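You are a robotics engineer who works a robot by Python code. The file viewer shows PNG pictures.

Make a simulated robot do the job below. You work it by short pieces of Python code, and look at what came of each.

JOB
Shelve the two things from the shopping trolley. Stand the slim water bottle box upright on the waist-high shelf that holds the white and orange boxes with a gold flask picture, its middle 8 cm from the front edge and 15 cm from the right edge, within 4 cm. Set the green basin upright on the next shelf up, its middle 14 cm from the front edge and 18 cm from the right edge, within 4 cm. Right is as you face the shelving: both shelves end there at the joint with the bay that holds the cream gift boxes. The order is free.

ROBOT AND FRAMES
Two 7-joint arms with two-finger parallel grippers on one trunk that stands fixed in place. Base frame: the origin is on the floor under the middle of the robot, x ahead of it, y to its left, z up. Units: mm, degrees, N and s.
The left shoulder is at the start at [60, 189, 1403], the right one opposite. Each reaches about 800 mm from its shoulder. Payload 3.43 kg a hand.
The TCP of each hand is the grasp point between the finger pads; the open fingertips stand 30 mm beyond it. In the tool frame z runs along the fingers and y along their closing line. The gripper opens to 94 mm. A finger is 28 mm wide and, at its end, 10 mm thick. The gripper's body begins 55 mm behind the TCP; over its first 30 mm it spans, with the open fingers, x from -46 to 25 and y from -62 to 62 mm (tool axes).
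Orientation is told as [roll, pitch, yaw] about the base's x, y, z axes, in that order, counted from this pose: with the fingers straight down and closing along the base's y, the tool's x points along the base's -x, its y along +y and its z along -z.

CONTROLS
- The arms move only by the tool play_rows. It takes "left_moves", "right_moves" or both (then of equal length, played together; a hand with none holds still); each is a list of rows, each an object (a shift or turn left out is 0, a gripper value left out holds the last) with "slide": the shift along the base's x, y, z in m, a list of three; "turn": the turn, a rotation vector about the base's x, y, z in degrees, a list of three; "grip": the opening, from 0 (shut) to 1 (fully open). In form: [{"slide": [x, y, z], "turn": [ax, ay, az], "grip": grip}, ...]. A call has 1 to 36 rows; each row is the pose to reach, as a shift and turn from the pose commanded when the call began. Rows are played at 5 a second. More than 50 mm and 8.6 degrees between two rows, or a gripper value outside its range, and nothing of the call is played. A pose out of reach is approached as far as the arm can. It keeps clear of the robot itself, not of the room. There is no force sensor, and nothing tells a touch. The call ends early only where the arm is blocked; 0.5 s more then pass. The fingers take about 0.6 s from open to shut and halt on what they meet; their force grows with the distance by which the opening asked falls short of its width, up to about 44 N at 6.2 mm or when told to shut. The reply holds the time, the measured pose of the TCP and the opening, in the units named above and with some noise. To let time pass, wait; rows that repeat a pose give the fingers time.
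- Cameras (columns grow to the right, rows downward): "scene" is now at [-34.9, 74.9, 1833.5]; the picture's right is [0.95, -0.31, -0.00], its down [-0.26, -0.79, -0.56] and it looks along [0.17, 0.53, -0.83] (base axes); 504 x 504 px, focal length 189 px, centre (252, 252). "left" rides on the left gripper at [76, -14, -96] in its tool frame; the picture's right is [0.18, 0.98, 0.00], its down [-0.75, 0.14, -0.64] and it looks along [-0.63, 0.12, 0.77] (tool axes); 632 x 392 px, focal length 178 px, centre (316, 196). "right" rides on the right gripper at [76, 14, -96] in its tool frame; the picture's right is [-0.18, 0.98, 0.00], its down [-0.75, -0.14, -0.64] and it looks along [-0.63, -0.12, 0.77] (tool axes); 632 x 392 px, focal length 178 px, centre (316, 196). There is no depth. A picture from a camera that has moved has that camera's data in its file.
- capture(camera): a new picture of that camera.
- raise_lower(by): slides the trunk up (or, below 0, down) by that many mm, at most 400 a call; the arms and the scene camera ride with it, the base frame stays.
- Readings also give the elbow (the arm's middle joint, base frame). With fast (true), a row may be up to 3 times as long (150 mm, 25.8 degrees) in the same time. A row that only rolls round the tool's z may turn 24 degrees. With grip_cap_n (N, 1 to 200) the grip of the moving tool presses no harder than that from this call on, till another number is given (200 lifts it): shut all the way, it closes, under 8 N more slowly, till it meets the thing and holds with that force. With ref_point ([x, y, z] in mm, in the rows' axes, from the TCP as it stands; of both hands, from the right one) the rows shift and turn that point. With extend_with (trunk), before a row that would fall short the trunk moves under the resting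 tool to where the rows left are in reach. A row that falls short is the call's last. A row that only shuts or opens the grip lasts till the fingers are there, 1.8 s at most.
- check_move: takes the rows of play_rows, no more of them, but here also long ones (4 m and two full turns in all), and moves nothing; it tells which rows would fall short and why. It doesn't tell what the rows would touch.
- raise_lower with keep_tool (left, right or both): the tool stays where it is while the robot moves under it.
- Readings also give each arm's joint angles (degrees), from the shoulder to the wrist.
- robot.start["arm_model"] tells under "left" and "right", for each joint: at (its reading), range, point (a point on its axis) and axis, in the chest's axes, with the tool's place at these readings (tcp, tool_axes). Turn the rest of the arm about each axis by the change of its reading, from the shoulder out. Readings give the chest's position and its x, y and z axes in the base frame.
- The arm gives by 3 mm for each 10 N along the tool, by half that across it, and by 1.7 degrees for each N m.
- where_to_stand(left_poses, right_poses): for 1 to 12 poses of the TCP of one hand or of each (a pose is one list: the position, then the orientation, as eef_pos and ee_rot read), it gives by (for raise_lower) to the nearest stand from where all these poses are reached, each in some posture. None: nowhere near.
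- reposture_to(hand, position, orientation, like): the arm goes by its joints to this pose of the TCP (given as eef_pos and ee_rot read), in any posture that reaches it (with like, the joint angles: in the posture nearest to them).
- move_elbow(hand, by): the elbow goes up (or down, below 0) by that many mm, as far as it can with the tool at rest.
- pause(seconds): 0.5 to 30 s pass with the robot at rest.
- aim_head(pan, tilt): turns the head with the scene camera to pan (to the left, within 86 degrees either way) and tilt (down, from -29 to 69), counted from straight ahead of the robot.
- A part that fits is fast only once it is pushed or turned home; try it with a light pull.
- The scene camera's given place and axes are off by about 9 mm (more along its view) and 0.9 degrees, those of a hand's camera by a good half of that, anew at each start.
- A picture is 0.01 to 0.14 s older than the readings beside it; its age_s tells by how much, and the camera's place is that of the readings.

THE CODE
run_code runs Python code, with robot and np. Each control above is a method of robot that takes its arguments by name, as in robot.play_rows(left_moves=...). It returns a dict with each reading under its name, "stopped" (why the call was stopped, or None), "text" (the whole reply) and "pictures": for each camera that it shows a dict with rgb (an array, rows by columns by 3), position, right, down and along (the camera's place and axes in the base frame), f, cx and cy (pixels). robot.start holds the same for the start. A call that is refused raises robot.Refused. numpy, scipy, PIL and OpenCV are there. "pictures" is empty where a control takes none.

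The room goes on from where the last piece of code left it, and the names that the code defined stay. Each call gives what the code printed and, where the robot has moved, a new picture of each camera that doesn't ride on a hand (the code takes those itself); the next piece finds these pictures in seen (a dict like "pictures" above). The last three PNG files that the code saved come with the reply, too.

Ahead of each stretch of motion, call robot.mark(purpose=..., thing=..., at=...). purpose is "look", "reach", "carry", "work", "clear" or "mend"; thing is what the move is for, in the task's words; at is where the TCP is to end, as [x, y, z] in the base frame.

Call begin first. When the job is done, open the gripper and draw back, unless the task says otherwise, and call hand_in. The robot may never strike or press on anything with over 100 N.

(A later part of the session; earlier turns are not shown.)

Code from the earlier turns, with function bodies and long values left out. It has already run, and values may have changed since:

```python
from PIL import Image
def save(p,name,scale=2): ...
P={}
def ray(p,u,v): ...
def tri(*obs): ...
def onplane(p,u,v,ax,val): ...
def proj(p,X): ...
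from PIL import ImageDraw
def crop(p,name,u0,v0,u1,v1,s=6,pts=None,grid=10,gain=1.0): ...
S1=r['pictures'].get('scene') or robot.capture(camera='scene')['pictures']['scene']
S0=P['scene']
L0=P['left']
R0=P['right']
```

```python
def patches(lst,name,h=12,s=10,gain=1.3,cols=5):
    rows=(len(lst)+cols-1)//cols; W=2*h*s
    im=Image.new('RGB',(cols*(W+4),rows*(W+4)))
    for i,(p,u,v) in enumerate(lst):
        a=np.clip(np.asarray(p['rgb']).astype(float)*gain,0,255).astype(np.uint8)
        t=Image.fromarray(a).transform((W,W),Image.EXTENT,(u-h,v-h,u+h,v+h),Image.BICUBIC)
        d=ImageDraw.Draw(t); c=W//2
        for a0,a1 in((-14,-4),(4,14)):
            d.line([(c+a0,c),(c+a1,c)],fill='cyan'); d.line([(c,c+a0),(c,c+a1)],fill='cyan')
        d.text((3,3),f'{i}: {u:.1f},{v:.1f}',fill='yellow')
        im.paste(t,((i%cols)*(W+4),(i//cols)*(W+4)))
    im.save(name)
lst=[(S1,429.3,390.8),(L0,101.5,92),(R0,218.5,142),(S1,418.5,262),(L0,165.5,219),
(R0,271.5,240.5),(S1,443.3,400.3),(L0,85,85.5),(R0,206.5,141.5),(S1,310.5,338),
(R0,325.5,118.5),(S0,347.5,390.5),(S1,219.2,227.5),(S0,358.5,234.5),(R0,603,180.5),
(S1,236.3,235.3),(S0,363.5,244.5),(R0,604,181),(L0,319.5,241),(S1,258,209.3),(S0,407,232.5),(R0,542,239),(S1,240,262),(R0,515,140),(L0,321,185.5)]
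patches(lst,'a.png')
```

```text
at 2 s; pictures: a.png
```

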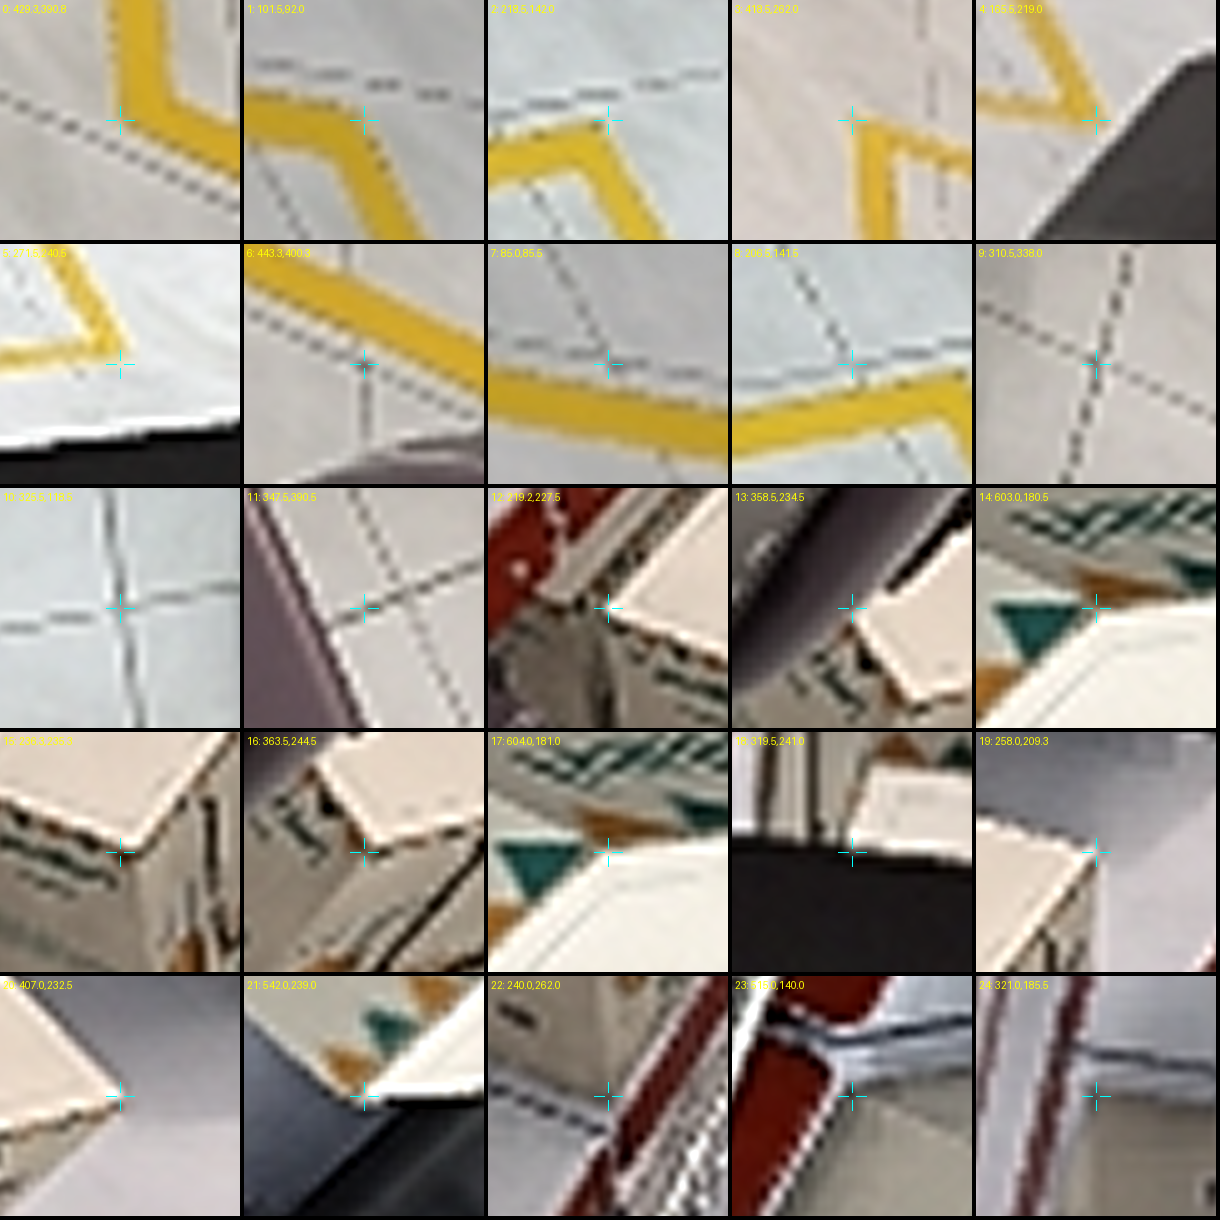

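```python
from scipy.optimize import least_squares
from scipy.spatial.transform import Rotation as Rot
V={'S0':('scene',S0),'S1':('scene',S1),'L0':('left',L0),'R0':('right',R0)}
OBS={
'y1':dict(S1=(429.5,391.3),L0=(101.3,90.7),R0=(218.3,141.6)),
'y2':dict(S1=(418.7,261.8),L0=(166.7,220.2),R0=(272.6,239.6)),
't1':dict(S1=(443.2,400.6),L0=(85.2,84.6),R0=(206.3,141.2)),
't2':dict(S1=(310.6,338.1),R0=(325.8,118.7),S0=(351.2,388.2)),
'c_tnf':dict(S1=(237.5,235.3),S0=(364.8,244.3),R0=(603.2,180.8),L0=(321.2,232.3)),
'c_tff':dict(S1=(258,209.5),S0=(407.3,232.7),R0=(542,239)),
'c_bnf':dict(S1=(239.7,262.2),R0=(513.8,139.2),L0=(320.3,185)),
'b_tn+':dict(S1=(276.6,280.6),L0=(267.5,171.5),R0=(426.8,149.5),S0=(366.5,312.5)),
'b_tn-':dict(S1=(287.8,284.3),L0=(255.5,169.8),R0=(408,152),S0=(374.5,326.7)),
'b_tf+':dict(S1=(280.3,271.5),L0=(267.8,185),R0=(424,165),S0=(378,308.5)),
'b_tf-':dict(S1=(291.5,275),S0=(386,322.5),L0=(256,184)),
'b_bn+':dict(S1=(273.2,297.3),L0=(277,147.5),R0=(404.5,128),S0=(347,323)),
'b_bn-':dict(S1=(282.7,301.6),L0=(263,145.8),R0=(390.5,129.8),S0=(353,335)),
'j1':dict(S1=(240.5,265.7),L0=(318.8,181),R0=(512,134.5),S0=(339,273)),
'tr-':dict(S1=(285.5,337),L0=(201.8,85),R0=(406,63),S0=(334,365.5)),
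'tr+':dict(S1=(229.5,301),L0=(314.5,119),R0=(542,51)),
'seat1':dict(S1=(309.8,268),L0=(250,196.3),S0=(414.3,332.3),R0=(373.5,189)),
'seat2':dict(S1=(280.8,254),L0=(284,204.5),S0=(390,292.5)),
'seat3':dict(S1=(287,237.8),L0=(278,226.5),S0=(414.5,282.5)),
'seat4':dict(S1=(317.3,250.3),S0=(443.7,324),R0=(379.5,213.5)),
'blk':dict(S1=(274.5,198.3),S0=(435.8,233),R0=(462,251)),
}
FIXZ={'y1':0,'y2':0,'t1':0,'t2':0}
KNOWN={}
CAL={c:np.zeros(6) for c in('scene','left','right')}
def corr(p,c,cal=None):
    x=(CAL if cal is None else cal)[c]
    R=np.array([p['right'],p['down'],p['along']],float).T
    R2=R@Rot.from_rotvec(np.radians(x[:3])).as_matrix()
    q=dict(p);q['position']=np.array(p['position'])+R@x[3:];q['right'],q['down'],q['along']=R2.T
    return q
def BA(verbose=True):
    global CAL,PT
    names=list(OBS);cams=['scene','left','right']
    X0=[tri(*[(corr(V[k][1],V[k][0]),*uv) for k,uv in OBS[n].items()])[0] if n not in KNOWN else KNOWN[n][0] for n in names]
    x0=np.r_[np.concatenate([CAL[c] for c in cams]),np.ravel(X0)]
    def res(x,det=False):
        cal={c:x[6*i:6*i+6] for i,c in enumerate(cams)};X=x[18:].reshape(-1,3)
        Q={k:corr(p,c,cal) for k,(c,p) in V.items()};r=[];D={}
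        for n,Xi in zip(names,X):
            D[n]={}
            for k,uv in OBS[n].items():
                e=proj(Q[k],Xi)-uv;r+=list(e/0.5);D[n][k]=round(float(np.hypot(*e)),1)
            if n in FIXZ:r.append((Xi[2]-FIXZ[n])/1.)
            if n in KNOWN:r+=list((Xi-KNOWN[n][0])/KNOWN[n][1])
        for c,k in zip(cams,(1,.6,.6)):
            r+=list(cal[c][:3]/(.6*k));r+=list(cal[c][3:]/(np.array([5,5,8])*k))
        return D if det else np.array(r)
    s=least_squares(res,x0,loss='soft_l1',f_scale=1.5,x_scale='jac')
    CAL={c:s.x[6*i:6*i+6] for i,c in enumerate(cams)}
    PT=dict(zip(names,s.x[18:].reshape(-1,3)));D=res(s.x,True)
    if verbose:
        for c in cams:print(c,CAL[c].round(2))
        for n in names:print(n,PT[n].round(1),D[n])
def C(k):return corr(V[k][1],V[k][0])
BA()
```

```text
scene [-1.08 -0.67 -0.83  1.78  3.26  2.1 ]
left [ 0.03 -0.32  0.02 -0.21  0.73 -1.29]
right [-0.28  0.02  0.16  0.18  1.01  0.93]
y1 [  699.7 -1176.     -0. ] {'S1': 0.4, 'L0': 0.2, 'R0': 0.4}
y2 [ 2.0991e+03 -1.1838e+03  1.0000e-01] {'S1': 0.7, 'L0': 0.5, 'R0': 0.3}
t1 [  678.4 -1267.4    -0. ] {'S1': 0.4, 'L0': 0.3, 'R0': 0.4}
t2 [ 682.9 -237.5   -0. ] {'S1': 0.5, 'R0': 0.6, 'S0': 0.5}
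c_tnf [ 619.2  410.  1107.8] {'S1': 0.7, 'S0': 0.2, 'R0': 0.3, 'L0': 0.3}
c_tff [ 858.5  406.9 1108.8] {'S1': 0.4, 'S0': 0.2, 'R0': 0.0}
c_bnf [622.9 412.7 848.2] {'S1': 0.9, 'R0': 0.2, 'L0': 0.3}
b_tn+ [661.5 167.3 753.7] {'S1': 0.4, 'L0': 0.3, 'R0': 0.1, 'S0': 0.7}
b_tn- [675.1  98.1 732.5] {'S1': 0.8, 'L0': 1.7, 'R0': 0.9, 'S0': 1.6}
b_tf+ [738.2 169.2 755.7] {'S1': 0.5, 'L0': 0.1, 'R0': 0.1, 'S0': 0.5}
b_tf- [783.1  95.1 694. ] {'S1': 0.2, 'S0': 1.1, 'L0': 1.2}
b_bn+ [659.3 168.1 500.8] {'S1': 0.2, 'L0': 0.5, 'R0': 0.0, 'S0': 0.4}
b_bn- [652.5  91.5 512.2] {'S1': 0.2, 'L0': 0.4, 'R0': 0.4, 'S0': 0.1}
j1 [604.4 401.7 843.5] {'S1': 0.3, 'L0': 0.5, 'R0': 0.1, 'S0': 1.8}
tr- [320.5  -1.  860.3] {'S1': 0.3, 'L0': 0.8, 'R0': 0.5, 'S0': 1.1}
tr+ [357.2 338.1 869.2] {'S1': 0.4, 'L0': 1.3, 'R0': 0.5}
seat1 [1020.5   -3.4  541.6] {'S1': 0.9, 'L0': 2.0, 'S0': 1.1, 'R0': 0.9}
seat2 [989.1 247.1 614.4] {'S1': 0.3, 'L0': 0.1, 'S0': 0.2}
seat3 [1056.1  235.2  751.1] {'S1': 0.0, 'L0': 0.7, 'S0': 0.6}
seat4 [1050.6   -9.9  731.8] {'S1': 0.2, 'S0': 0.1, 'R0': 0.0}
blk [1368.1  474.4  842.2] {'S1': 0.2, 'S0': 0.1, 'R0': 0.1}
at 2 s; pictures: none, as the robot has not moved
```

```python
np.set_printoptions(suppress=True,precision=1)
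del OBS['b_tn-']['L0'],OBS['b_tf-']['L0'],OBS['seat1']['L0']
BA(False)
for n in ['b_tn-','b_tn+','b_tf+','j1']:print(n,PT[n])
s1,s0,l0,r0=C('S1'),C('S0'),C('L0'),C('R0')
print('shelf2 joint top',onplane(s1,213,214.5,1,402),'bot',onplane(s1,214.5,222,1,402))
print('shelf3 joint top',onplane(s1,196,128,1,402),'bot',onplane(s1,199,144.5,1,402))
print('left joint 3',onplane(s0,20.5,174,1,402),onplane(s0,41,194.5,1,402))
print('left joint 2',onplane(s0,125,265,1,402),onplane(s0,131,272,1,402))
print('left joint 1',onplane(s0,164.8,325,1,402))
import cv2
def greenmask(p):
    a=np.asarray(p['rgb']).astype(float);R_,G_,B_=a[...,0],a[...,1],a[...,2]
    return ((G_>1.12*R_)&(G_>2.0*B_+10)&(G_>50)).astype(np.uint8)
def hull(p,box):
    m=greenmask(p);u0,v0,u1,v1=box;mm=np.zeros_like(m);mm[v0:v1,u0:u1]=m[v0:v1,u0:u1]
    ys,xs=np.nonzero(mm);pts=np.c_[xs,ys].astype(np.float32)
    pts=np.vstack([pts+d for d in([.5,0],[0,.5],[1,.5],[.5,1])]).astype(np.float32)
    return cv2.convexHull(pts)[:,0]
H={'S1':hull(S1,(245,295,290,335)),'L0':hull(L0,(245,95,298,146)),'R0':hull(R0,(380,65,440,127)),'S0':hull(S0,(308,310,351,355))}
def fitrim(H,x0=(495,148,570,110,0,0)):
    def res(x):
        n=np.array([x[4],x[5],1.]);r=[]
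        for k,h in H.items():
            q=C(k)
            for u,v in h:
                o,d=ray(q,u,v);X=o+d*((x[:3]-o)@n)/(d@n);r.append(np.linalg.norm(X-x[:3])-x[3])
        return np.r_[r,x[4]*30,x[5]*30]
    s=least_squares(res,x0,loss='soft_l1',f_scale=2);return s.x,np.std(s.fun)
x,e=fitrim(H);print('rim',x[:4],x[4:]*57.3,e)
print('trolley floor corners',tri((l0,248.5,72.5),(r0,376.5,56.5)),tri((l0,312,94),(r0,449,50),(s1,236,323)))
print('rear top',tri((s1,293.5,209.5),(s0,441,247)),tri((s1,353.5,234),(s0,504,321)))
print('narimok br',onplane(l0,488,117,2,1193),'shelf2 edge',onplane(l0,411,210,2,1193),onplane(l0,558,8,2,1193),'joint',onplane(l0,441,272,2,1193),onplane(l0,520,280,2,1193))
```

```text
b_tn- [657.8  89.5 756.9]
b_tn+ [659.6 166.8 755.7]
b_tf+ [736.  168.6 757.7]
j1 [602.6 400.6 845.4]
shelf2 joint top [ 445.   402.  1381.2] bot [ 444.7  402.  1344.6]
shelf3 joint top [ 447.8  402.  1660.4] bot [ 446.4  402.  1621.7]
left joint 3 [-279.9  402.  1663.2] [-283.6  402.  1627.4]
left joint 2 [-280.5  402.  1396.4] [-284.8  402.  1358.9]
left joint 1 [-388.2  402.   842.7]
rim [500.1 148.3 566.1 111.4] [ 1.4 -3.1] 2.4750531759586782
trolley floor corners (array([323. ,  19. , 474.1]), [0.1, 0.1]) (array([360. , 323.7, 487.8]), [6.9, 5.7, 12.0])
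rear top (array([-153.6,   23.5, 1943.4]), [28.6, 28.6]) (array([-133.3,   74. , 1933.8]), [25.1, 25.1])
narimok br [ 208.9  572.6 1193. ] shelf2 edge [ 403.9  560.4 1193. ] [  99.6  558.6 1193. ] joint [ 633.8  790.2 1193. ] [ 632.7 1076.1 1193. ]
at 2 s; pictures: none, as the robot has not moved
```

```python
for nm,uv in dict(s2top=(213,214.5),s2bot=(214.5,222),s3top=(196,128),s3bot=(199,144.5)).items():print(nm,onplane(s1,*uv,0,604))
for nm,uv in dict(s3top=(20.5,174),s3bot=(41,194.5),s2top=(125,265),s2bot=(131,272)).items():print(nm,onplane(s0,*uv,0,-388))
for z in(1205,1215,1225):
    print(z,'narimok br',onplane(l0,488,117,2,z),'shelf2 edge',onplane(l0,411,210,2,z),onplane(l0,558,8,2,z),'joint',onplane(l0,441,272,2,z),onplane(l0,520,280,2,z))
print('khushvana front box on shelf1',onplane(l0,337,116,2,845),onplane(l0,355,45,2,845),'2nd',onplane(l0,358,171,2,845),onplane(r0,581,99,2,845),onplane(r0,622,38,2,845),onplane(r0,576,24,2,845))
print('shelf1 edge',onplane(r0,514,133,2,845),onplane(r0,580,8,2,845),onplane(l0,321,175,2,845),onplane(l0,357,30,2,845))
```

```text
s2top [ 604.   539.  1211.6]
s2bot [ 604.   539.3 1161.1]
s3top [ 604.   535.6 1596.4]
s3bot [ 604.   537.3 1542.6]
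s3top [-388.   546.4 1590.7]
s3bot [-388.   539.6 1543.3]
s2top [-388.   545.3 1208.3]
s2bot [-388.   537.3 1165.8]
1205 narimok br [ 207.5  561.2 1205. ] shelf2 edge [ 394.   549.5 1205. ] [ 103.   547.9 1205. ] joint [ 613.8  769.4 1205. ] [ 612.8 1042.8 1205. ]
1215 narimok br [ 206.4  551.8 1215. ] shelf2 edge [ 385.7  540.5 1215. ] [ 105.8  538.9 1215. ] joint [ 597.2  751.9 1215. ] [ 596.2 1014.9 1215. ]
1225 narimok br [ 205.2  542.3 1225. ] shelf2 edge [ 377.4  531.5 1225. ] [ 108.6  530.  1225. ] joint [ 580.5  734.5 1225. ] [ 579.6  987.1 1225. ]
khushvana front box on shelf1 [337.4 410.2 845. ] [154.9 411.6 845. ] 2nd [527.6 548.5 845. ] [517.8 556.6 845. ] [371.5 553.6 845. ] [318.5 415.3 845. ]
shelf1 edge [598.4 405.4 845. ] [288.  404.2 845. ] [574.2 404.3 845. ] [125.9 407.2 845. ]
at 2 s; pictures: none, as the robot has not moved
```

```python
AM=robot.start['arm_model']
def fk(q,chest,side='left'):
    m=AM[side];R=np.eye(3);t=np.zeros(3);pts=[];axs=[]
    for i in range(7):
        p=np.array(m['point'][i]);a=np.array(m['axis'][i]);a=a/np.linalg.norm(a)
        pts.append(R@p+t+chest);axs.append(R@a)
        Ri=Rot.from_rotvec(a*np.radians(q[i]-m['at'][i])).as_matrix()
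        t=R@(p-Ri@p)+t;R=R@Ri
    return R@np.array(m['tcp'])+t+chest,R@np.array(m['tool_axes']).T,np.array(pts),np.array(axs)
R00=np.diag([-1.,1,-1])
def rpy2R(e):return Rot.from_euler('xyz',e,degrees=True).as_matrix()@R00
def R2rpy(R):return Rot.from_matrix(R@R00).as_euler('xyz',degrees=True)
def RZ(a):return Rot.from_euler('z',a,degrees=True).as_matrix()
def RY(a):return Rot.from_euler('y',a,degrees=True).as_matrix()
def RX(a):return Rot.from_euler('x',a,degrees=True).as_matrix()
ch=np.array(robot.start['chest position'])
print(fk(robot.start['left_joint angles'],ch)[:3])
LIM=np.array(AM['left']['range'])
def ik(p,R,chest,q0,w=1e-2,elev=None):
    def res(q):
        P_,R_,pts,ax=fk(q,chest)
        r=np.r_[P_-p,np.degrees(Rot.from_matrix(R_@R.T).as_rotvec())*3,(q-q0)*w]
        if elev is not None:r=np.r_[r,(np.degrees(np.arcsin(ax[4][2]))-elev)*0.3]
        return r
    s=least_squares(res,np.clip(q0,LIM[:,0]+1e-3,LIM[:,1]-1e-3),bounds=(LIM[:,0],LIM[:,1]))
    return s.x,np.linalg.norm(s.fun[:6])
def row(p0,R0_,p,R,g=None):
    d={'slide':[float(x) for x in (np.array(p)-p0)/1000],'turn':[float(x) for x in np.degrees(Rot.from_matrix(R@R0_.T).as_rotvec())]}
    if g is not None:d['grip']=float(g)
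    return d
p0=np.array(robot.start['left_eef_pos']);Rs=rpy2R(robot.start['left_ee_rot'])
r=robot.check_move(left_moves=[row(p0,Rs,[450,140,1300],RY(-20)@R00)])
print(r)
print(robot.where_to_stand(left_poses=[[698,129,726,0,-40,0],[640,129,800,0,-40,0],[690,129,1130,0,-40,0],[453,483,1070,0,-40,90]])['text'])
print('side rails')
for uv in [(202,105),(199,150),(196,190)]:print(onplane(l0,*uv,2,865),onplane(l0,*uv,2,900))
print('handle',tri((s1,289,189.5),(s0,470,235.5)), onplane(s1,289,189.5,2,1000),onplane(s1,365,215,2,1000))
```

```text
(array([ 253.4,  326.9, 1369.8]), array([[-1., -0.,  0.],
       [-0.,  1.,  0.],
       [-0.,  0., -1.]]), array([[  60.8,  188.9, 1301.6],
       [  60.8,  188.9, 1401.6],
       [  45.7,  178.1, 1559.3],
       [  65.6,  192.4, 1719.9],
       [ 137.9,  244.2, 1691.7],
       [ 253.3,  326.8, 1574.8],
       [ 253.3,  326.8, 1504.8]]))
{'stopped': None, 'text': 'every row is in reach', 'every row is in reach': '', 'pictures': {}}
by: -300.0
side rails
[377.1 -12.  865. ] [365.5   6.9 900. ]
[537.3 -56.2 865. ] [516.4 -34.7 900. ]
[ 735.6 -112.2  865. ] [703.1 -87.5 900. ]
handle (array([1196. ,  316.1, 1071.3]), [2.5, 2.5]) [1310.   344.6 1000. ] [1247.2 -215.2 1000. ]
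at 2 s; pictures: scene
```

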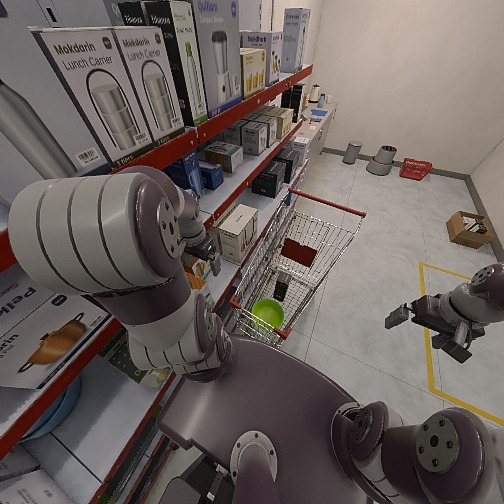

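```python
q0=np.array(robot.start['left_joint angles'])
def show(p,R,zs,elevs=(None,),q=q0):
    for z in zs:
        for el in elevs:
            c=np.array([1.3,.3,z]);qq,e=ik(np.array(p,float),R,c,q,elev=el);_,_,pts,ax=fk(qq,c)
            print(z,el,qq,'err',round(e,1),'J4',pts[3],'wrist',pts[5],'elev',round(np.degrees(np.arcsin(ax[4][2])),1))
print('grasp');show([698,129,726],RY(-40)@R00,[1000,1050,1100],(None,60))
print('place');show([453,483,1068],RZ(90)@RY(-40)@R00,[1100,1200,1300,1400],(None,60))
print('carry');show([453,350,1180],RZ(90)@RY(-40)@R00,[1200,1300,1400],(None,60))
```

```text
grasp
1000 None [ -6.8  75.5  -9.4  75.3  74.1  -4.5 -68.9] err 0.1 J4 [ 371.6  152.1 1072.7] wrist [566.1 129.  883. ] elev 51.4
1000 60 [ -6.8  76.7 -11.8  76.6  71.8  -4.5 -66.6] err 0.4 J4 [ 371.6  152.1 1072.9] wrist [565.8 129.1 882.8] elev 51.5
1050 None [ -6.8  82.2  -7.1  68.3  53.7  -5.4 -48.4] err 0.0 J4 [ 378.2  151.3 1079.3] wrist [566.2 129.  883. ] elev 53.4
1050 60 [ -6.8  84.4 -11.6  70.7  51.8  -5.5 -46.5] err 0.3 J4 [ 378.5  151.2 1079.7] wrist [565.9 129.  882.9] elev 53.5
1100 None [ -6.8  91.2  -7.5  59.9  52.   -5.5 -46.7] err 0.0 J4 [ 378.9  151.2 1080. ] wrist [566.2 129.  883. ] elev 53.6
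1100 60 [ -6.8  93.2 -11.7  62.2  50.1  -5.6 -44.8] err 0.3 J4 [ 379.2  151.2 1080.5] wrist [565.9 129.  882.9] elev 53.7
place
1100 None [ 22.5  23.6  12.3  89.8 -51.1  49.8 100.3] err 0.0 J4 [ 231.3  259.4 1354.4] wrist [ 453.1  351.2 1225. ] elev 35.6
1100 60 [ 22.4  35.7 -12.1 103.8 -52.4  48.6 102.2] err 0.6 J4 [ 234.4  260.6 1361. ] wrist [ 452.5  350.8 1224.4] elev 37.4
1200 None [ 22.5  41.   -0.9 102.6 114.3 -40.7 -59.1] err 0.0 J4 [ 276.1  278.  1419.2] wrist [ 453.   351.2 1225. ] elev 52.7
1200 60 [ 22.5  46.4 -11.4 108.2 113.8 -40.5 -58.5] err 0.2 J4 [ 277.1  278.4 1420.4] wrist [ 452.8  351.1 1224.9] elev 53.1
1300 None [ 22.5  53.5   2.4  99.1  99.7 -37.1 -40.5] err 0.0 J4 [ 318.1  295.4 1455.3] wrist [ 453.   351.2 1225. ] elev 64.9
1300 60 [ 22.5  38.8  32.3  79.4 105.5 -38.  -47.7] err 0.0 J4 [ 301.7  288.6 1443.1] wrist [ 453.   351.2 1225. ] elev 60.4
1400 None [ 22.5  68.5   4.4  89.5  89.7 -36.4 -28. ] err 0.0 J4 [ 346.9  307.3 1472.4] wrist [ 453.   351.2 1225. ] elev 72.4
1400 60 [ 22.5  45.7  56.7  48.2 105.3 -38.  -47.5] err 0.0 J4 [ 302.2  288.8 1443.5] wrist [ 453.   351.2 1225. ] elev 60.6
carry
1200 None [  5.   28.4 -12.3 113.7 -49.6  55.  115.4] err 8.9 J4 [ 213.1  202.2 1482.9] wrist [ 442.2  222.3 1336.4] elev 39.8
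1200 60 [  5.   28.4 -12.3 113.8 -49.8  55.  115.6] err 8.9 J4 [ 213.3  202.1 1482.9] wrist [ 442.1  222.  1335.9] elev 39.9
1300 None [  4.3  34.8   0.8 109.8 121.7 -48.9 -48.8] err 0.0 J4 [ 271.2  204.6 1539.9] wrist [ 453.   218.2 1337. ] elev 55.4
1300 60 [  4.3  40.7 -10.8 116.  121.3 -48.6 -48.2] err 0.1 J4 [ 272.8  204.7 1541.3] wrist [ 452.9  218.2 1336.9] elev 55.9
1400 None [  4.3  47.8   4.3 106.9 109.7 -42.9 -31.6] err 0.0 J4 [ 324.2  208.6 1577.2] wrist [ 453.   218.2 1337. ] elev 69.1
1400 60 [  4.3  25.2  48.6  76.7 117.7 -46.4 -42.8] err 0.0 J4 [ 289.8  206.  1555.2] wrist [ 453.   218.2 1337. ] elev 60.5
at 2 s; pictures: none, as the robot has not moved
```

```python
from scipy.spatial.transform import Slerp
from scipy.interpolate import PchipInterpolator
ST=dict(robot.start)
def upd(r):
    for k,v in r.items():
        if k.startswith(('left_','right_','chest','trunk','time')):ST[k]=v
    print('stopped:',r['stopped'],'|',{k:ST[k] for k in('time_s','left_eef_pos','left_ee_rot','left_finger_gap','left_joint angles','left_elbow','chest position')})
def cur():return np.array(ST['left_eef_pos'],float),rpy2R(ST['left_ee_rot'])
def path(wps,vmax=42,wmax=7.5,start=None,minrows=2):
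    """wps: list of (p,R[,grip]); smooth curve through them, eased"""
    p0,R0_=start or cur()
    Ps=np.array([p0]+[np.array(w[0],float) for w in wps]);Rs_=[R0_]+[w[1] for w in wps]
    rv=np.array([np.degrees(Rot.from_matrix(R@R0_.T).as_rotvec()) for R in Rs_])
    L=[0]
    for i in range(1,len(Ps)):L.append(L[-1]+max(np.linalg.norm(Ps[i]-Ps[i-1])/vmax,np.degrees(Rot.from_matrix(Rs_[i]@Rs_[i-1].T).magnitude())/wmax,1e-3))
    f=PchipInterpolator(L,np.c_[Ps,rv]);ss=np.linspace(0,L[-1],600);Y=f(ss)
    Rr=Rot.from_rotvec(np.radians(Y[:,3:]))
    ds=np.maximum(np.linalg.norm(np.diff(Y[:,:3],axis=0),axis=1)/vmax,np.degrees((Rr[1:]*Rr[:-1].inv()).magnitude())/wmax)
    S=np.r_[0,np.cumsum(ds)];n=max(minrows,int(np.ceil(S[-1]+1.6)))
    w=np.ones(n)
    if n>=4:w[0]=.5;w[-1]=.3;w[-2]=.7
    t=np.cumsum(w)/w.sum()*S[-1];sv=np.interp(t,S,ss);Y=f(sv)
    gs=[w_[2] if len(w_)>2 else None for w_ in wps];gk=[(0,ST['left_finger_gap']/94)]+[(L[i+1],g) for i,g in enumerate(gs) if g is not None]
    rows=[];poses=[]
    for y,s in zip(Y,sv):
        d={'slide':[float(x) for x in (y[:3]-p0)/1000],'turn':[float(x) for x in y[3:]]}
        if len(gk)>1:d['grip']=float(np.clip(np.interp(s,*zip(*gk)),0,1))
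        rows.append(d);poses.append((y[:3],Rot.from_rotvec(np.radians(y[3:])).as_matrix()@R0_))
    return rows,poses
def snap(tag,cams=('left','scene')):
    for c in cams:
        V[{'left':'L','scene':'S','right':'R'}[c]+tag]=(c,robot.capture(camera=c)['pictures'][c])
rows,poses=path([([445,140,1340],RY(-12)@R00)])
print(len(rows),robot.check_move(left_moves=rows)['text'])
robot.mark(purpose='reach',thing='slim water bottle box',at=[698,129,726])
upd(robot.play_rows(left_moves=rows))
snap('2')
upd(robot.raise_lower(by=-360))
snap('3',('left','scene','right'))
save(V['L3'][1],'a.png');save(V['S3'][1],'b.png');save(V['R3'][1],'c.png')
```

```text
9 every row is in reach
stopped: None | {'time_s': 4.3, 'left_eef_pos': [445.0, 140.4, 1340.4], 'left_ee_rot': [-0.2, -11.9, 0.2], 'left_finger_gap': 93.9, 'left_joint angles': [-7.9, 13.0, 5.8, 113.1, -2.5, 36.2, 10.0], 'left_elbow': [178.3, 173.9, 1696.6], 'chest position': [1.3, 0.7, 1402.4]}
stopped: None | {'time_s': 9.2, 'left_eef_pos': [443.8, 141.6, 980.6], 'left_ee_rot': [-0.2, -11.9, 0.2], 'left_finger_gap': 93.9, 'left_joint angles': [-7.9, 12.8, 6.2, 113.1, -2.6, 36.1, 10.0], 'left_elbow': [181.3, 169.9, 1339.4], 'chest position': [1.3, 0.3, 1043.8]}
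at 9 s; pictures: scene, a.png, b.png, c.png
```

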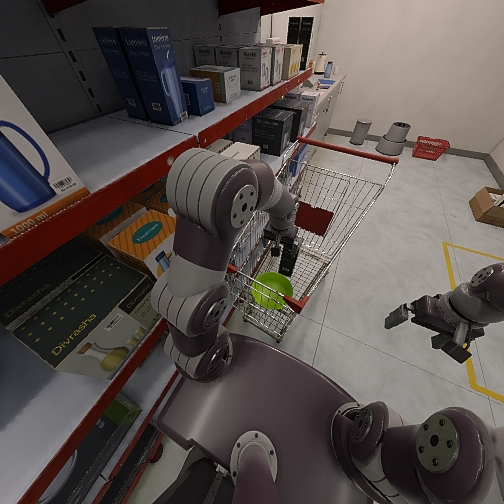

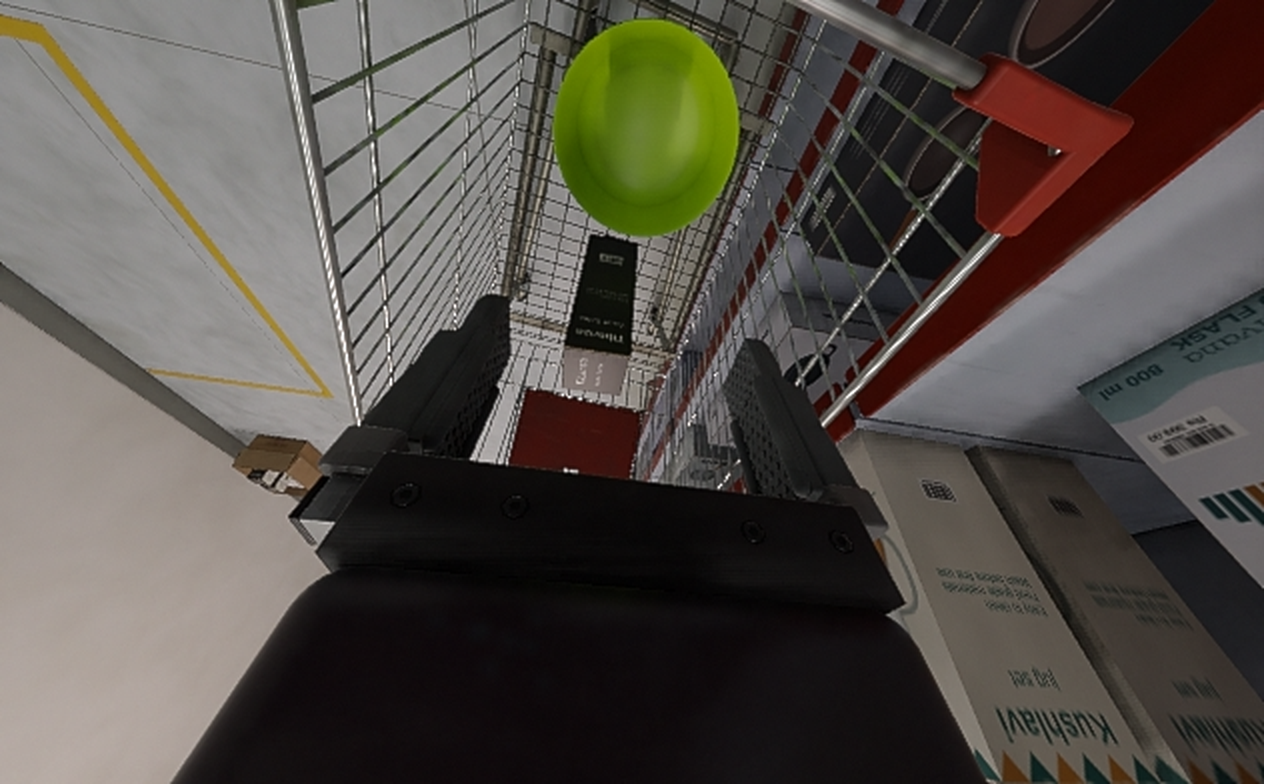

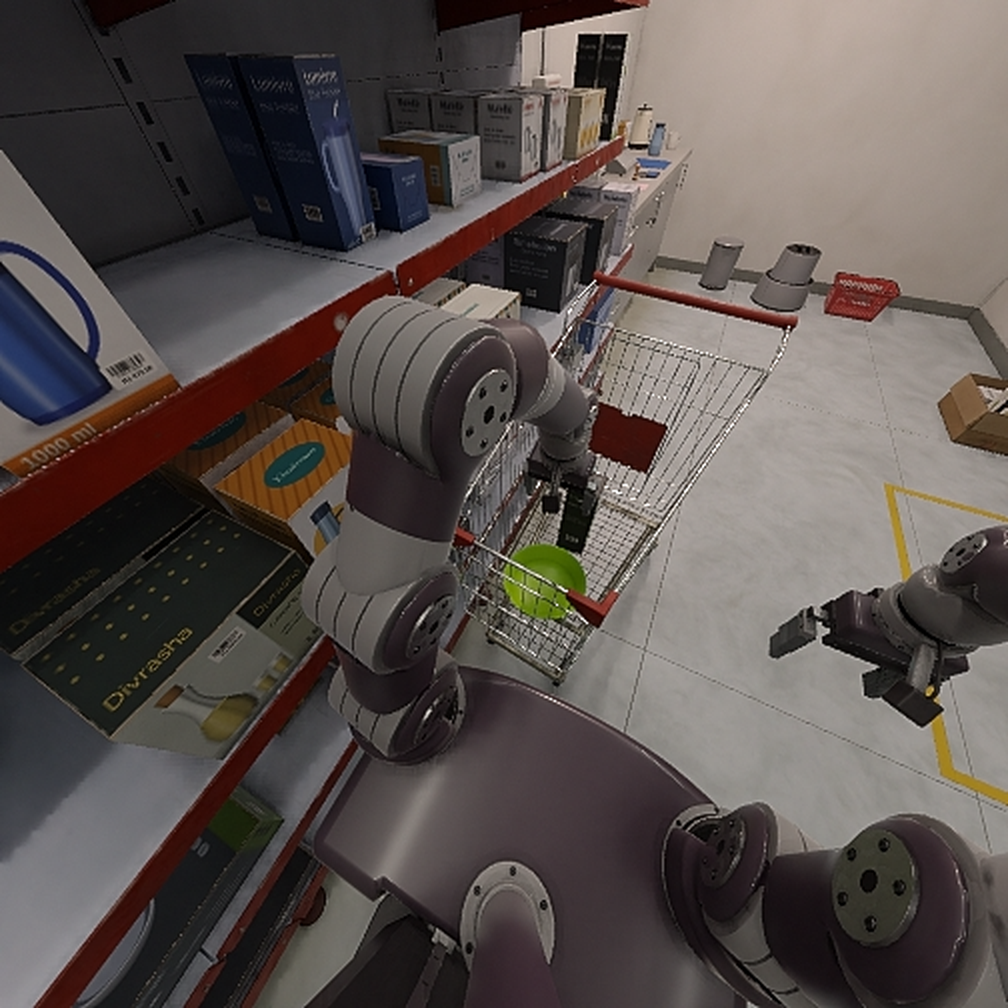

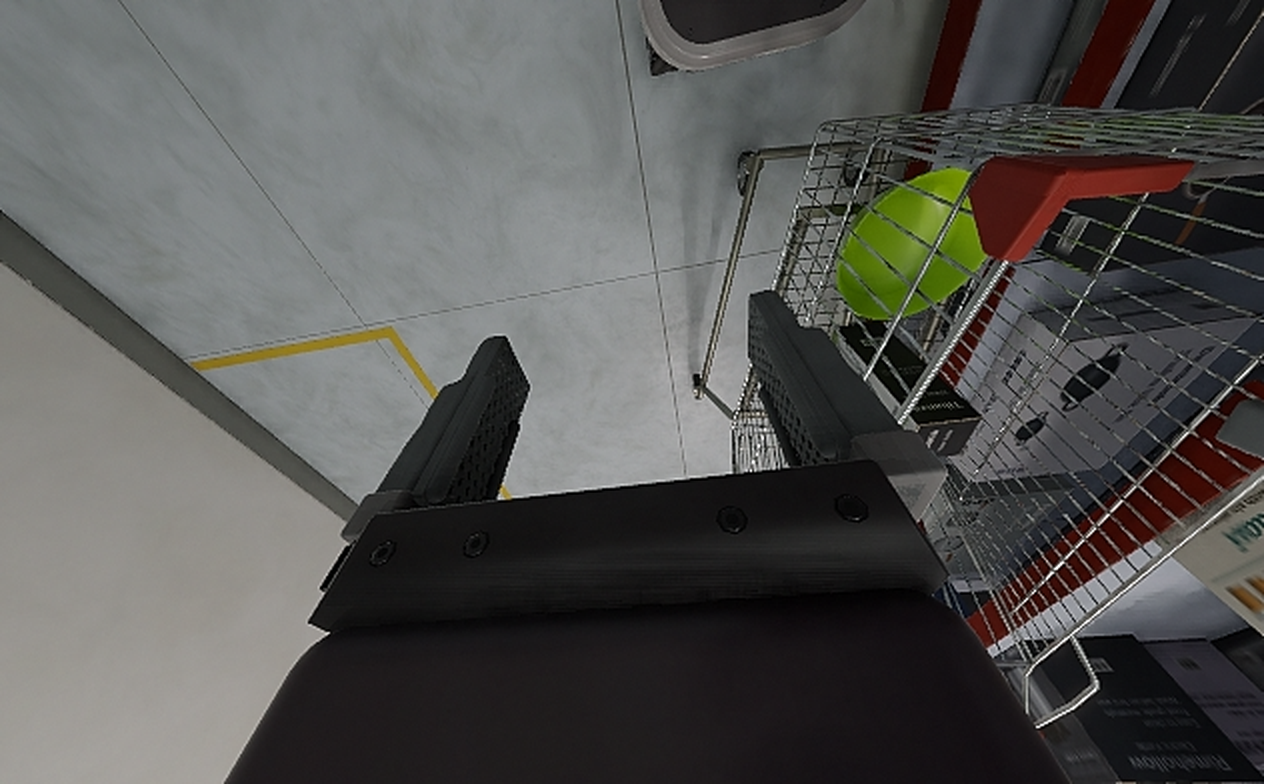

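```python
bx=[PT[n] for n in('b_tn+','b_tn-','b_tf+','b_bn+','b_bn-','j1')]
crop(C('L3'),'a.png',255,0,395,210,6,gain=1.5,pts=bx)
crop(C('R3'),'b.png',390,50,510,240,7,gain=1.5,pts=bx)
crop(C('S3'),'c.png',220,220,330,350,9,gain=1.5,pts=bx)
```

```text
at 9 s; pictures: a.png, b.png, c.png
```

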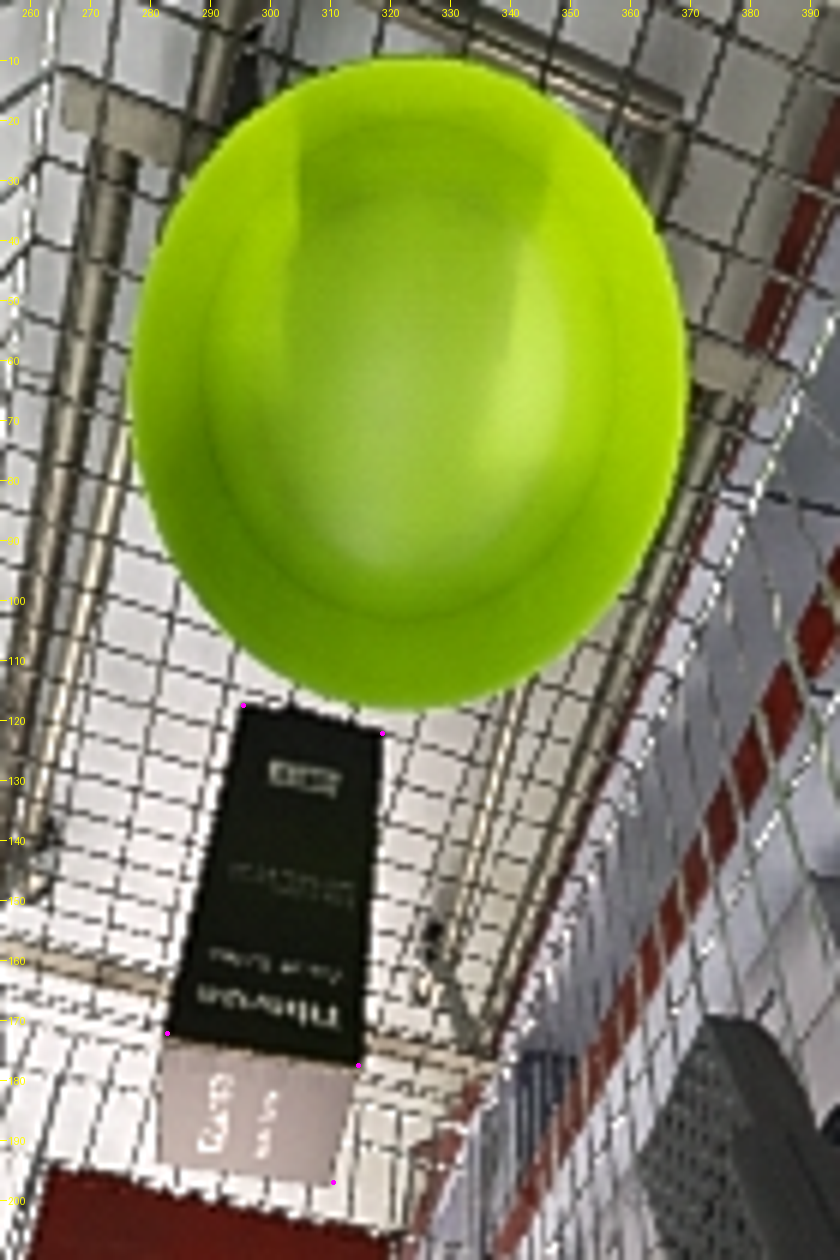

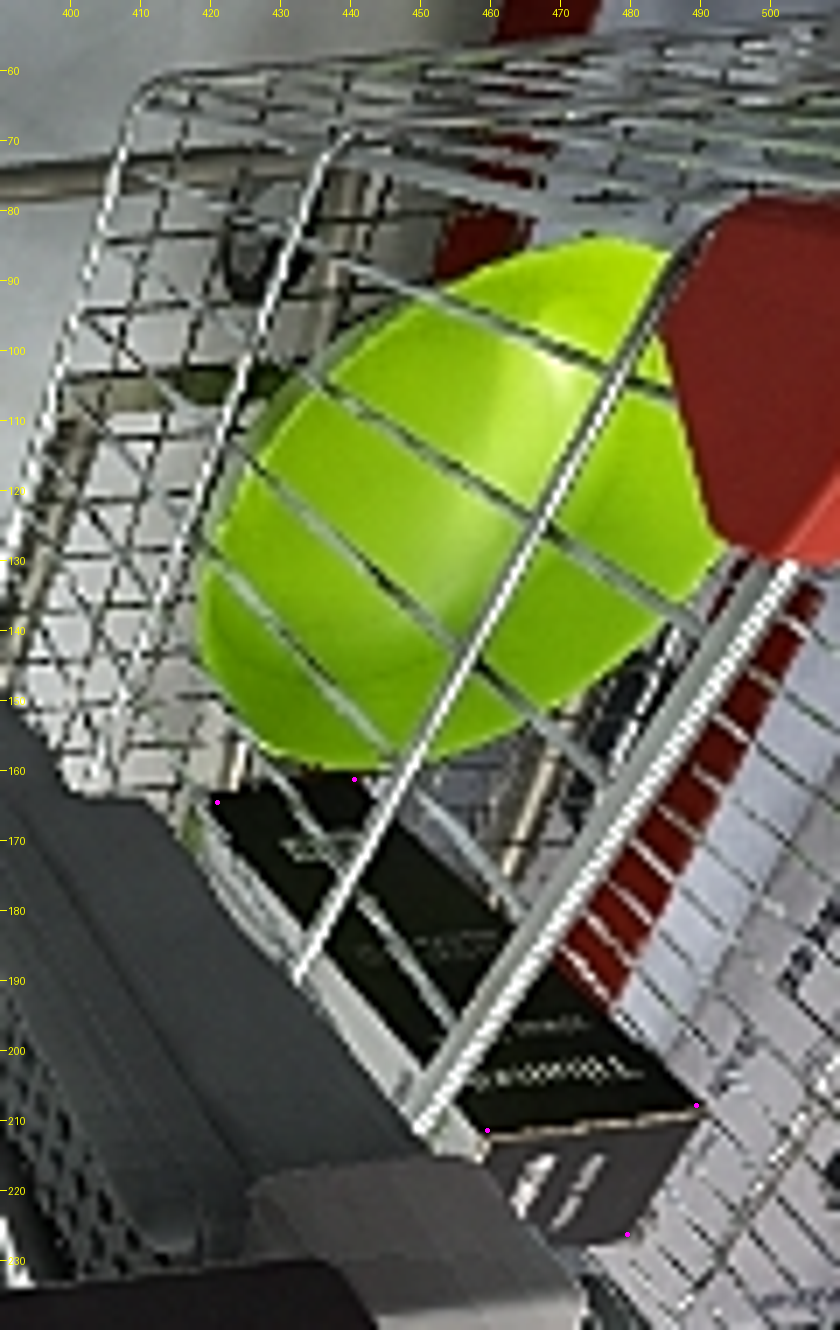

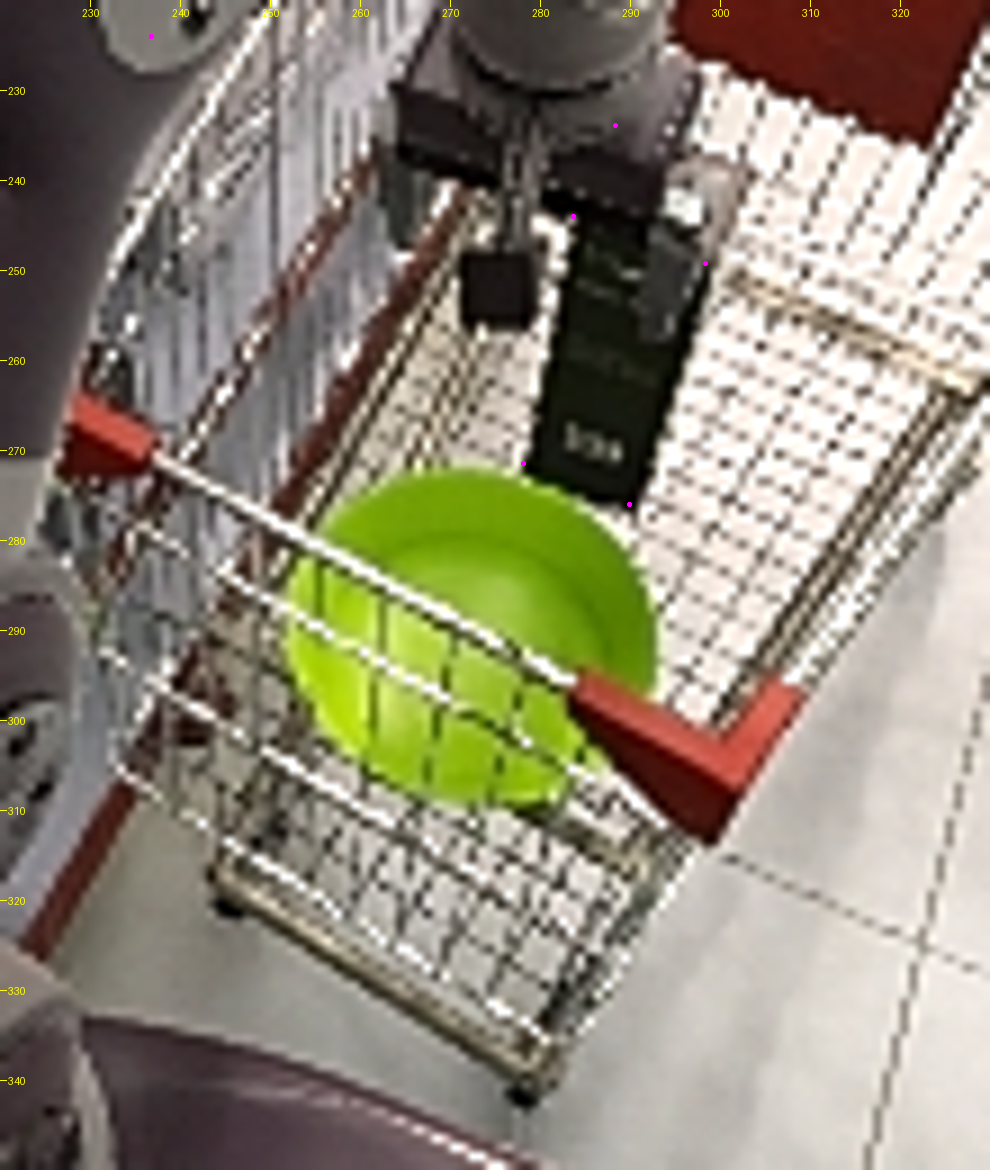

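```python
OBS['b_tn+'].update(L3=(315,177.5),R3=(490.5,208.3))
OBS['b_tn-'].update(L3=(282.7,173.2),R3=(459.5,212.7))
OBS['b_tf+'].update(L3=(310.3,197.2),R3=(479.3,226.8))
OBS['b_tf-'].update(L3=(281.2,193.8))
OBS['b_bn+'].update(L3=(318.8,121.7),R3=(440.5,160),S3=(278.3,272))
OBS['b_bn-'].update(L3=(295.5,117.3),R3=(419.8,164),S3=(290.2,276.8))
OBS['t2'].update(S3=(322.3,325),R3=(328.7,135.8))
OBS['y1'].update(R3=(195.5,163.3),L3=(22,13),S3=(470.5,388))
OBS['y2'].update(L3=(167,198.7),S3=(442.7,242))
OBS['j1'].update(L3=(430.5,210))
OBS['j2']=dict(S1=(213,214.5),S3=(196.5,135))
OBS['tr+'].update(L3=(565,60))
BA()
H={'S1':hull(S1,(245,295,290,335)),'L0':hull(L0,(245,95,298,146)),'R0':hull(R0,(380,65,440,127)),'L3':hull(V['L3'][1],(270,5,375,122)),'S3':hull(V['S3'][1],(245,268,297,312))}
x,e=fitrim(H);print('rim',x[:4],x[4:]*57.3,e);RIM=x
def circ(c,r,n=40):return [np.array(c)+r*np.array([np.cos(a),np.sin(a),0]) for a in np.linspace(0,2*np.pi,n,endpoint=False)]
for z in (540,530,520,510,500):
    pts=np.array([onplane(C('L3'),*uv,2,z) for uv in[(322,20),(322,103.5),(288.5,62),(357.5,62)]])
    p2=np.array([onplane(C('L0'),*uv,2,z) for uv in[(275,137),(257.7,118),(291,122)]])
    p3=np.array([onplane(C('S3'),*uv,2,z) for uv in[(270,279.3),(288,290)]])
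    p4=np.array([onplane(C('R0'),*uv,2,z) for uv in[(404,115.5),(425.5,90)]])
    print(z,[np.linalg.norm(p[:,:2]-x[:2],axis=1).round(1) for p in(pts,p2,p3,p4)], np.linalg.norm(onplane(C('L3'),324,31.5,2,z)[:2]-x[:2]))
a=np.asarray(V['L3'][1]['rgb']).astype(float)[0:130,265:380,1]
g=cv2.GaussianBlur(a,(0,0),.7)-cv2.GaussianBlur(a,(0,0),3)
Image.fromarray(np.clip(128+g*30,0,255).astype(np.uint8)).resize((115*8,130*8),Image.BICUBIC).save('a.png')
crop(C('R3'),'b.png',400,70,510,170,9,gain=1.3,pts=circ(x[:3],x[3]))
crop(C('L2'),'c.png',250,20,390,180,7,gain=1.3,pts=circ(x[:3],x[3]))
```

```text
scene [-1.1 -0.7 -0.9  1.4  3.3  1.3]
left [ 0.1 -0.2 -0.1  1.   2.  -4.4]
right [-0.3  0.1  0.1  1.7  0.2  1.2]
y1 [  704.1 -1177.6    -0.1] {'S1': 0.3, 'L0': 0.5, 'R0': 0.9, 'R3': 0.5, 'L3': 0.4, 'S3': 0.2}
y2 [ 2094.5 -1178.8     0.1] {'S1': 0.6, 'L0': 0.5, 'R0': 0.6, 'L3': 0.6, 'S3': 0.3}
t1 [  680.2 -1267.3     0. ] {'S1': 0.3, 'L0': 0.2, 'R0': 0.1}
t2 [ 682.1 -237.3   -0. ] {'S1': 0.6, 'R0': 0.6, 'S0': 0.4, 'S3': 0.6, 'R3': 0.3}
c_tnf [ 618.2  412.2 1107.5] {'S1': 0.7, 'S0': 0.5, 'R0': 0.0, 'L0': 0.1}
c_tff [ 855.6  407.6 1109.5] {'S1': 0.3, 'S0': 0.2, 'R0': 0.2}
c_bnf [621.9 415.2 847.3] {'S1': 0.7, 'R0': 0.2, 'L0': 0.3}
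b_tn+ [658.7 169.  756.4] {'S1': 0.5, 'L0': 0.3, 'R0': 0.4, 'S0': 0.8, 'L3': 0.3, 'R3': 0.3}
b_tn- [659.5  90.8 757.7] {'S1': 0.4, 'R0': 0.8, 'S0': 0.3, 'L3': 0.1, 'R3': 0.4}
b_tf+ [737.4 170.4 756.7] {'S1': 0.6, 'L0': 0.4, 'R0': 0.2, 'S0': 0.5, 'L3': 0.1, 'R3': 0.3}
b_tf- [725.1  91.5 769.6] {'S1': 0.8, 'S0': 0.4, 'L3': 0.0}
b_bn+ [656.  169.3 500.1] {'S1': 0.4, 'L0': 0.2, 'R0': 0.4, 'S0': 0.8, 'L3': 0.2, 'R3': 0.7, 'S3': 0.3}
b_bn- [652.8  91.9 506.8] {'S1': 0.3, 'L0': 0.6, 'R0': 0.7, 'S0': 0.2, 'L3': 0.1, 'R3': 0.2, 'S3': 0.3}
j1 [601.2 401.8 848.7] {'S1': 0.1, 'L0': 0.4, 'R0': 1.0, 'S0': 2.0, 'L3': 0.6}
tr- [319.5  -0.6 862.1] {'S1': 0.3, 'L0': 0.7, 'R0': 0.4, 'S0': 1.0}
tr+ [356.  339.9 865.4] {'S1': 0.5, 'L0': 1.1, 'R0': 1.3, 'L3': 0.2}
seat1 [983.3  -6.2 582.2] {'S1': 0.1, 'S0': 0.1, 'R0': 0.1}
seat2 [994.9 249.6 606.2] {'S1': 0.2, 'L0': 0.1, 'S0': 0.2}
seat3 [1061.2  237.8  745.2] {'S1': 0.1, 'L0': 0.5, 'S0': 0.6}
seat4 [1044.9   -8.5  736.7] {'S1': 0.2, 'S0': 0.0, 'R0': 0.1}
blk [1362.7  475.2  844.5] {'S1': 0.2, 'S0': 0.1, 'R0': 0.1}
j2 [ 595.1  535.  1220.1] {'S1': 0.0, 'S3': 0.0}
rim [500.2 149.4 563.6 111.5] [ 0.7 -2.5] 2.4772260369496806
540 [array([91.4, 79.2, 85.5, 85.6]), array([78.3, 75.9, 90.9]), array([73.4, 89. ]), array([77.1, 77.5])] 73.42832228179206
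530 [array([90.2, 83.6, 86.6, 86.4]), array([82.4, 78.3, 89.6]), array([79.3, 91.6]), array([80.6, 81.6])] 71.81770432883897
520 [array([89.1, 88.1, 88. , 87.4]), array([86.5, 80.9, 88.4]), array([85. , 94.4]), array([84.3, 86.1])] 70.30566807952023
510 [array([87.8, 92.6, 89.4, 88.5]), array([90.6, 83.7, 87.3]), array([90.9, 97.4]), array([88. , 90.7])] 68.7126458397724
500 [array([86.6, 97.1, 90.8, 89.6]), array([94.8, 86.6, 86.3]), array([ 96.8, 100.7]), array([92.1, 95.4])] 67.20083338281695
at 9 s; pictures: a.png, b.png, c.png
```

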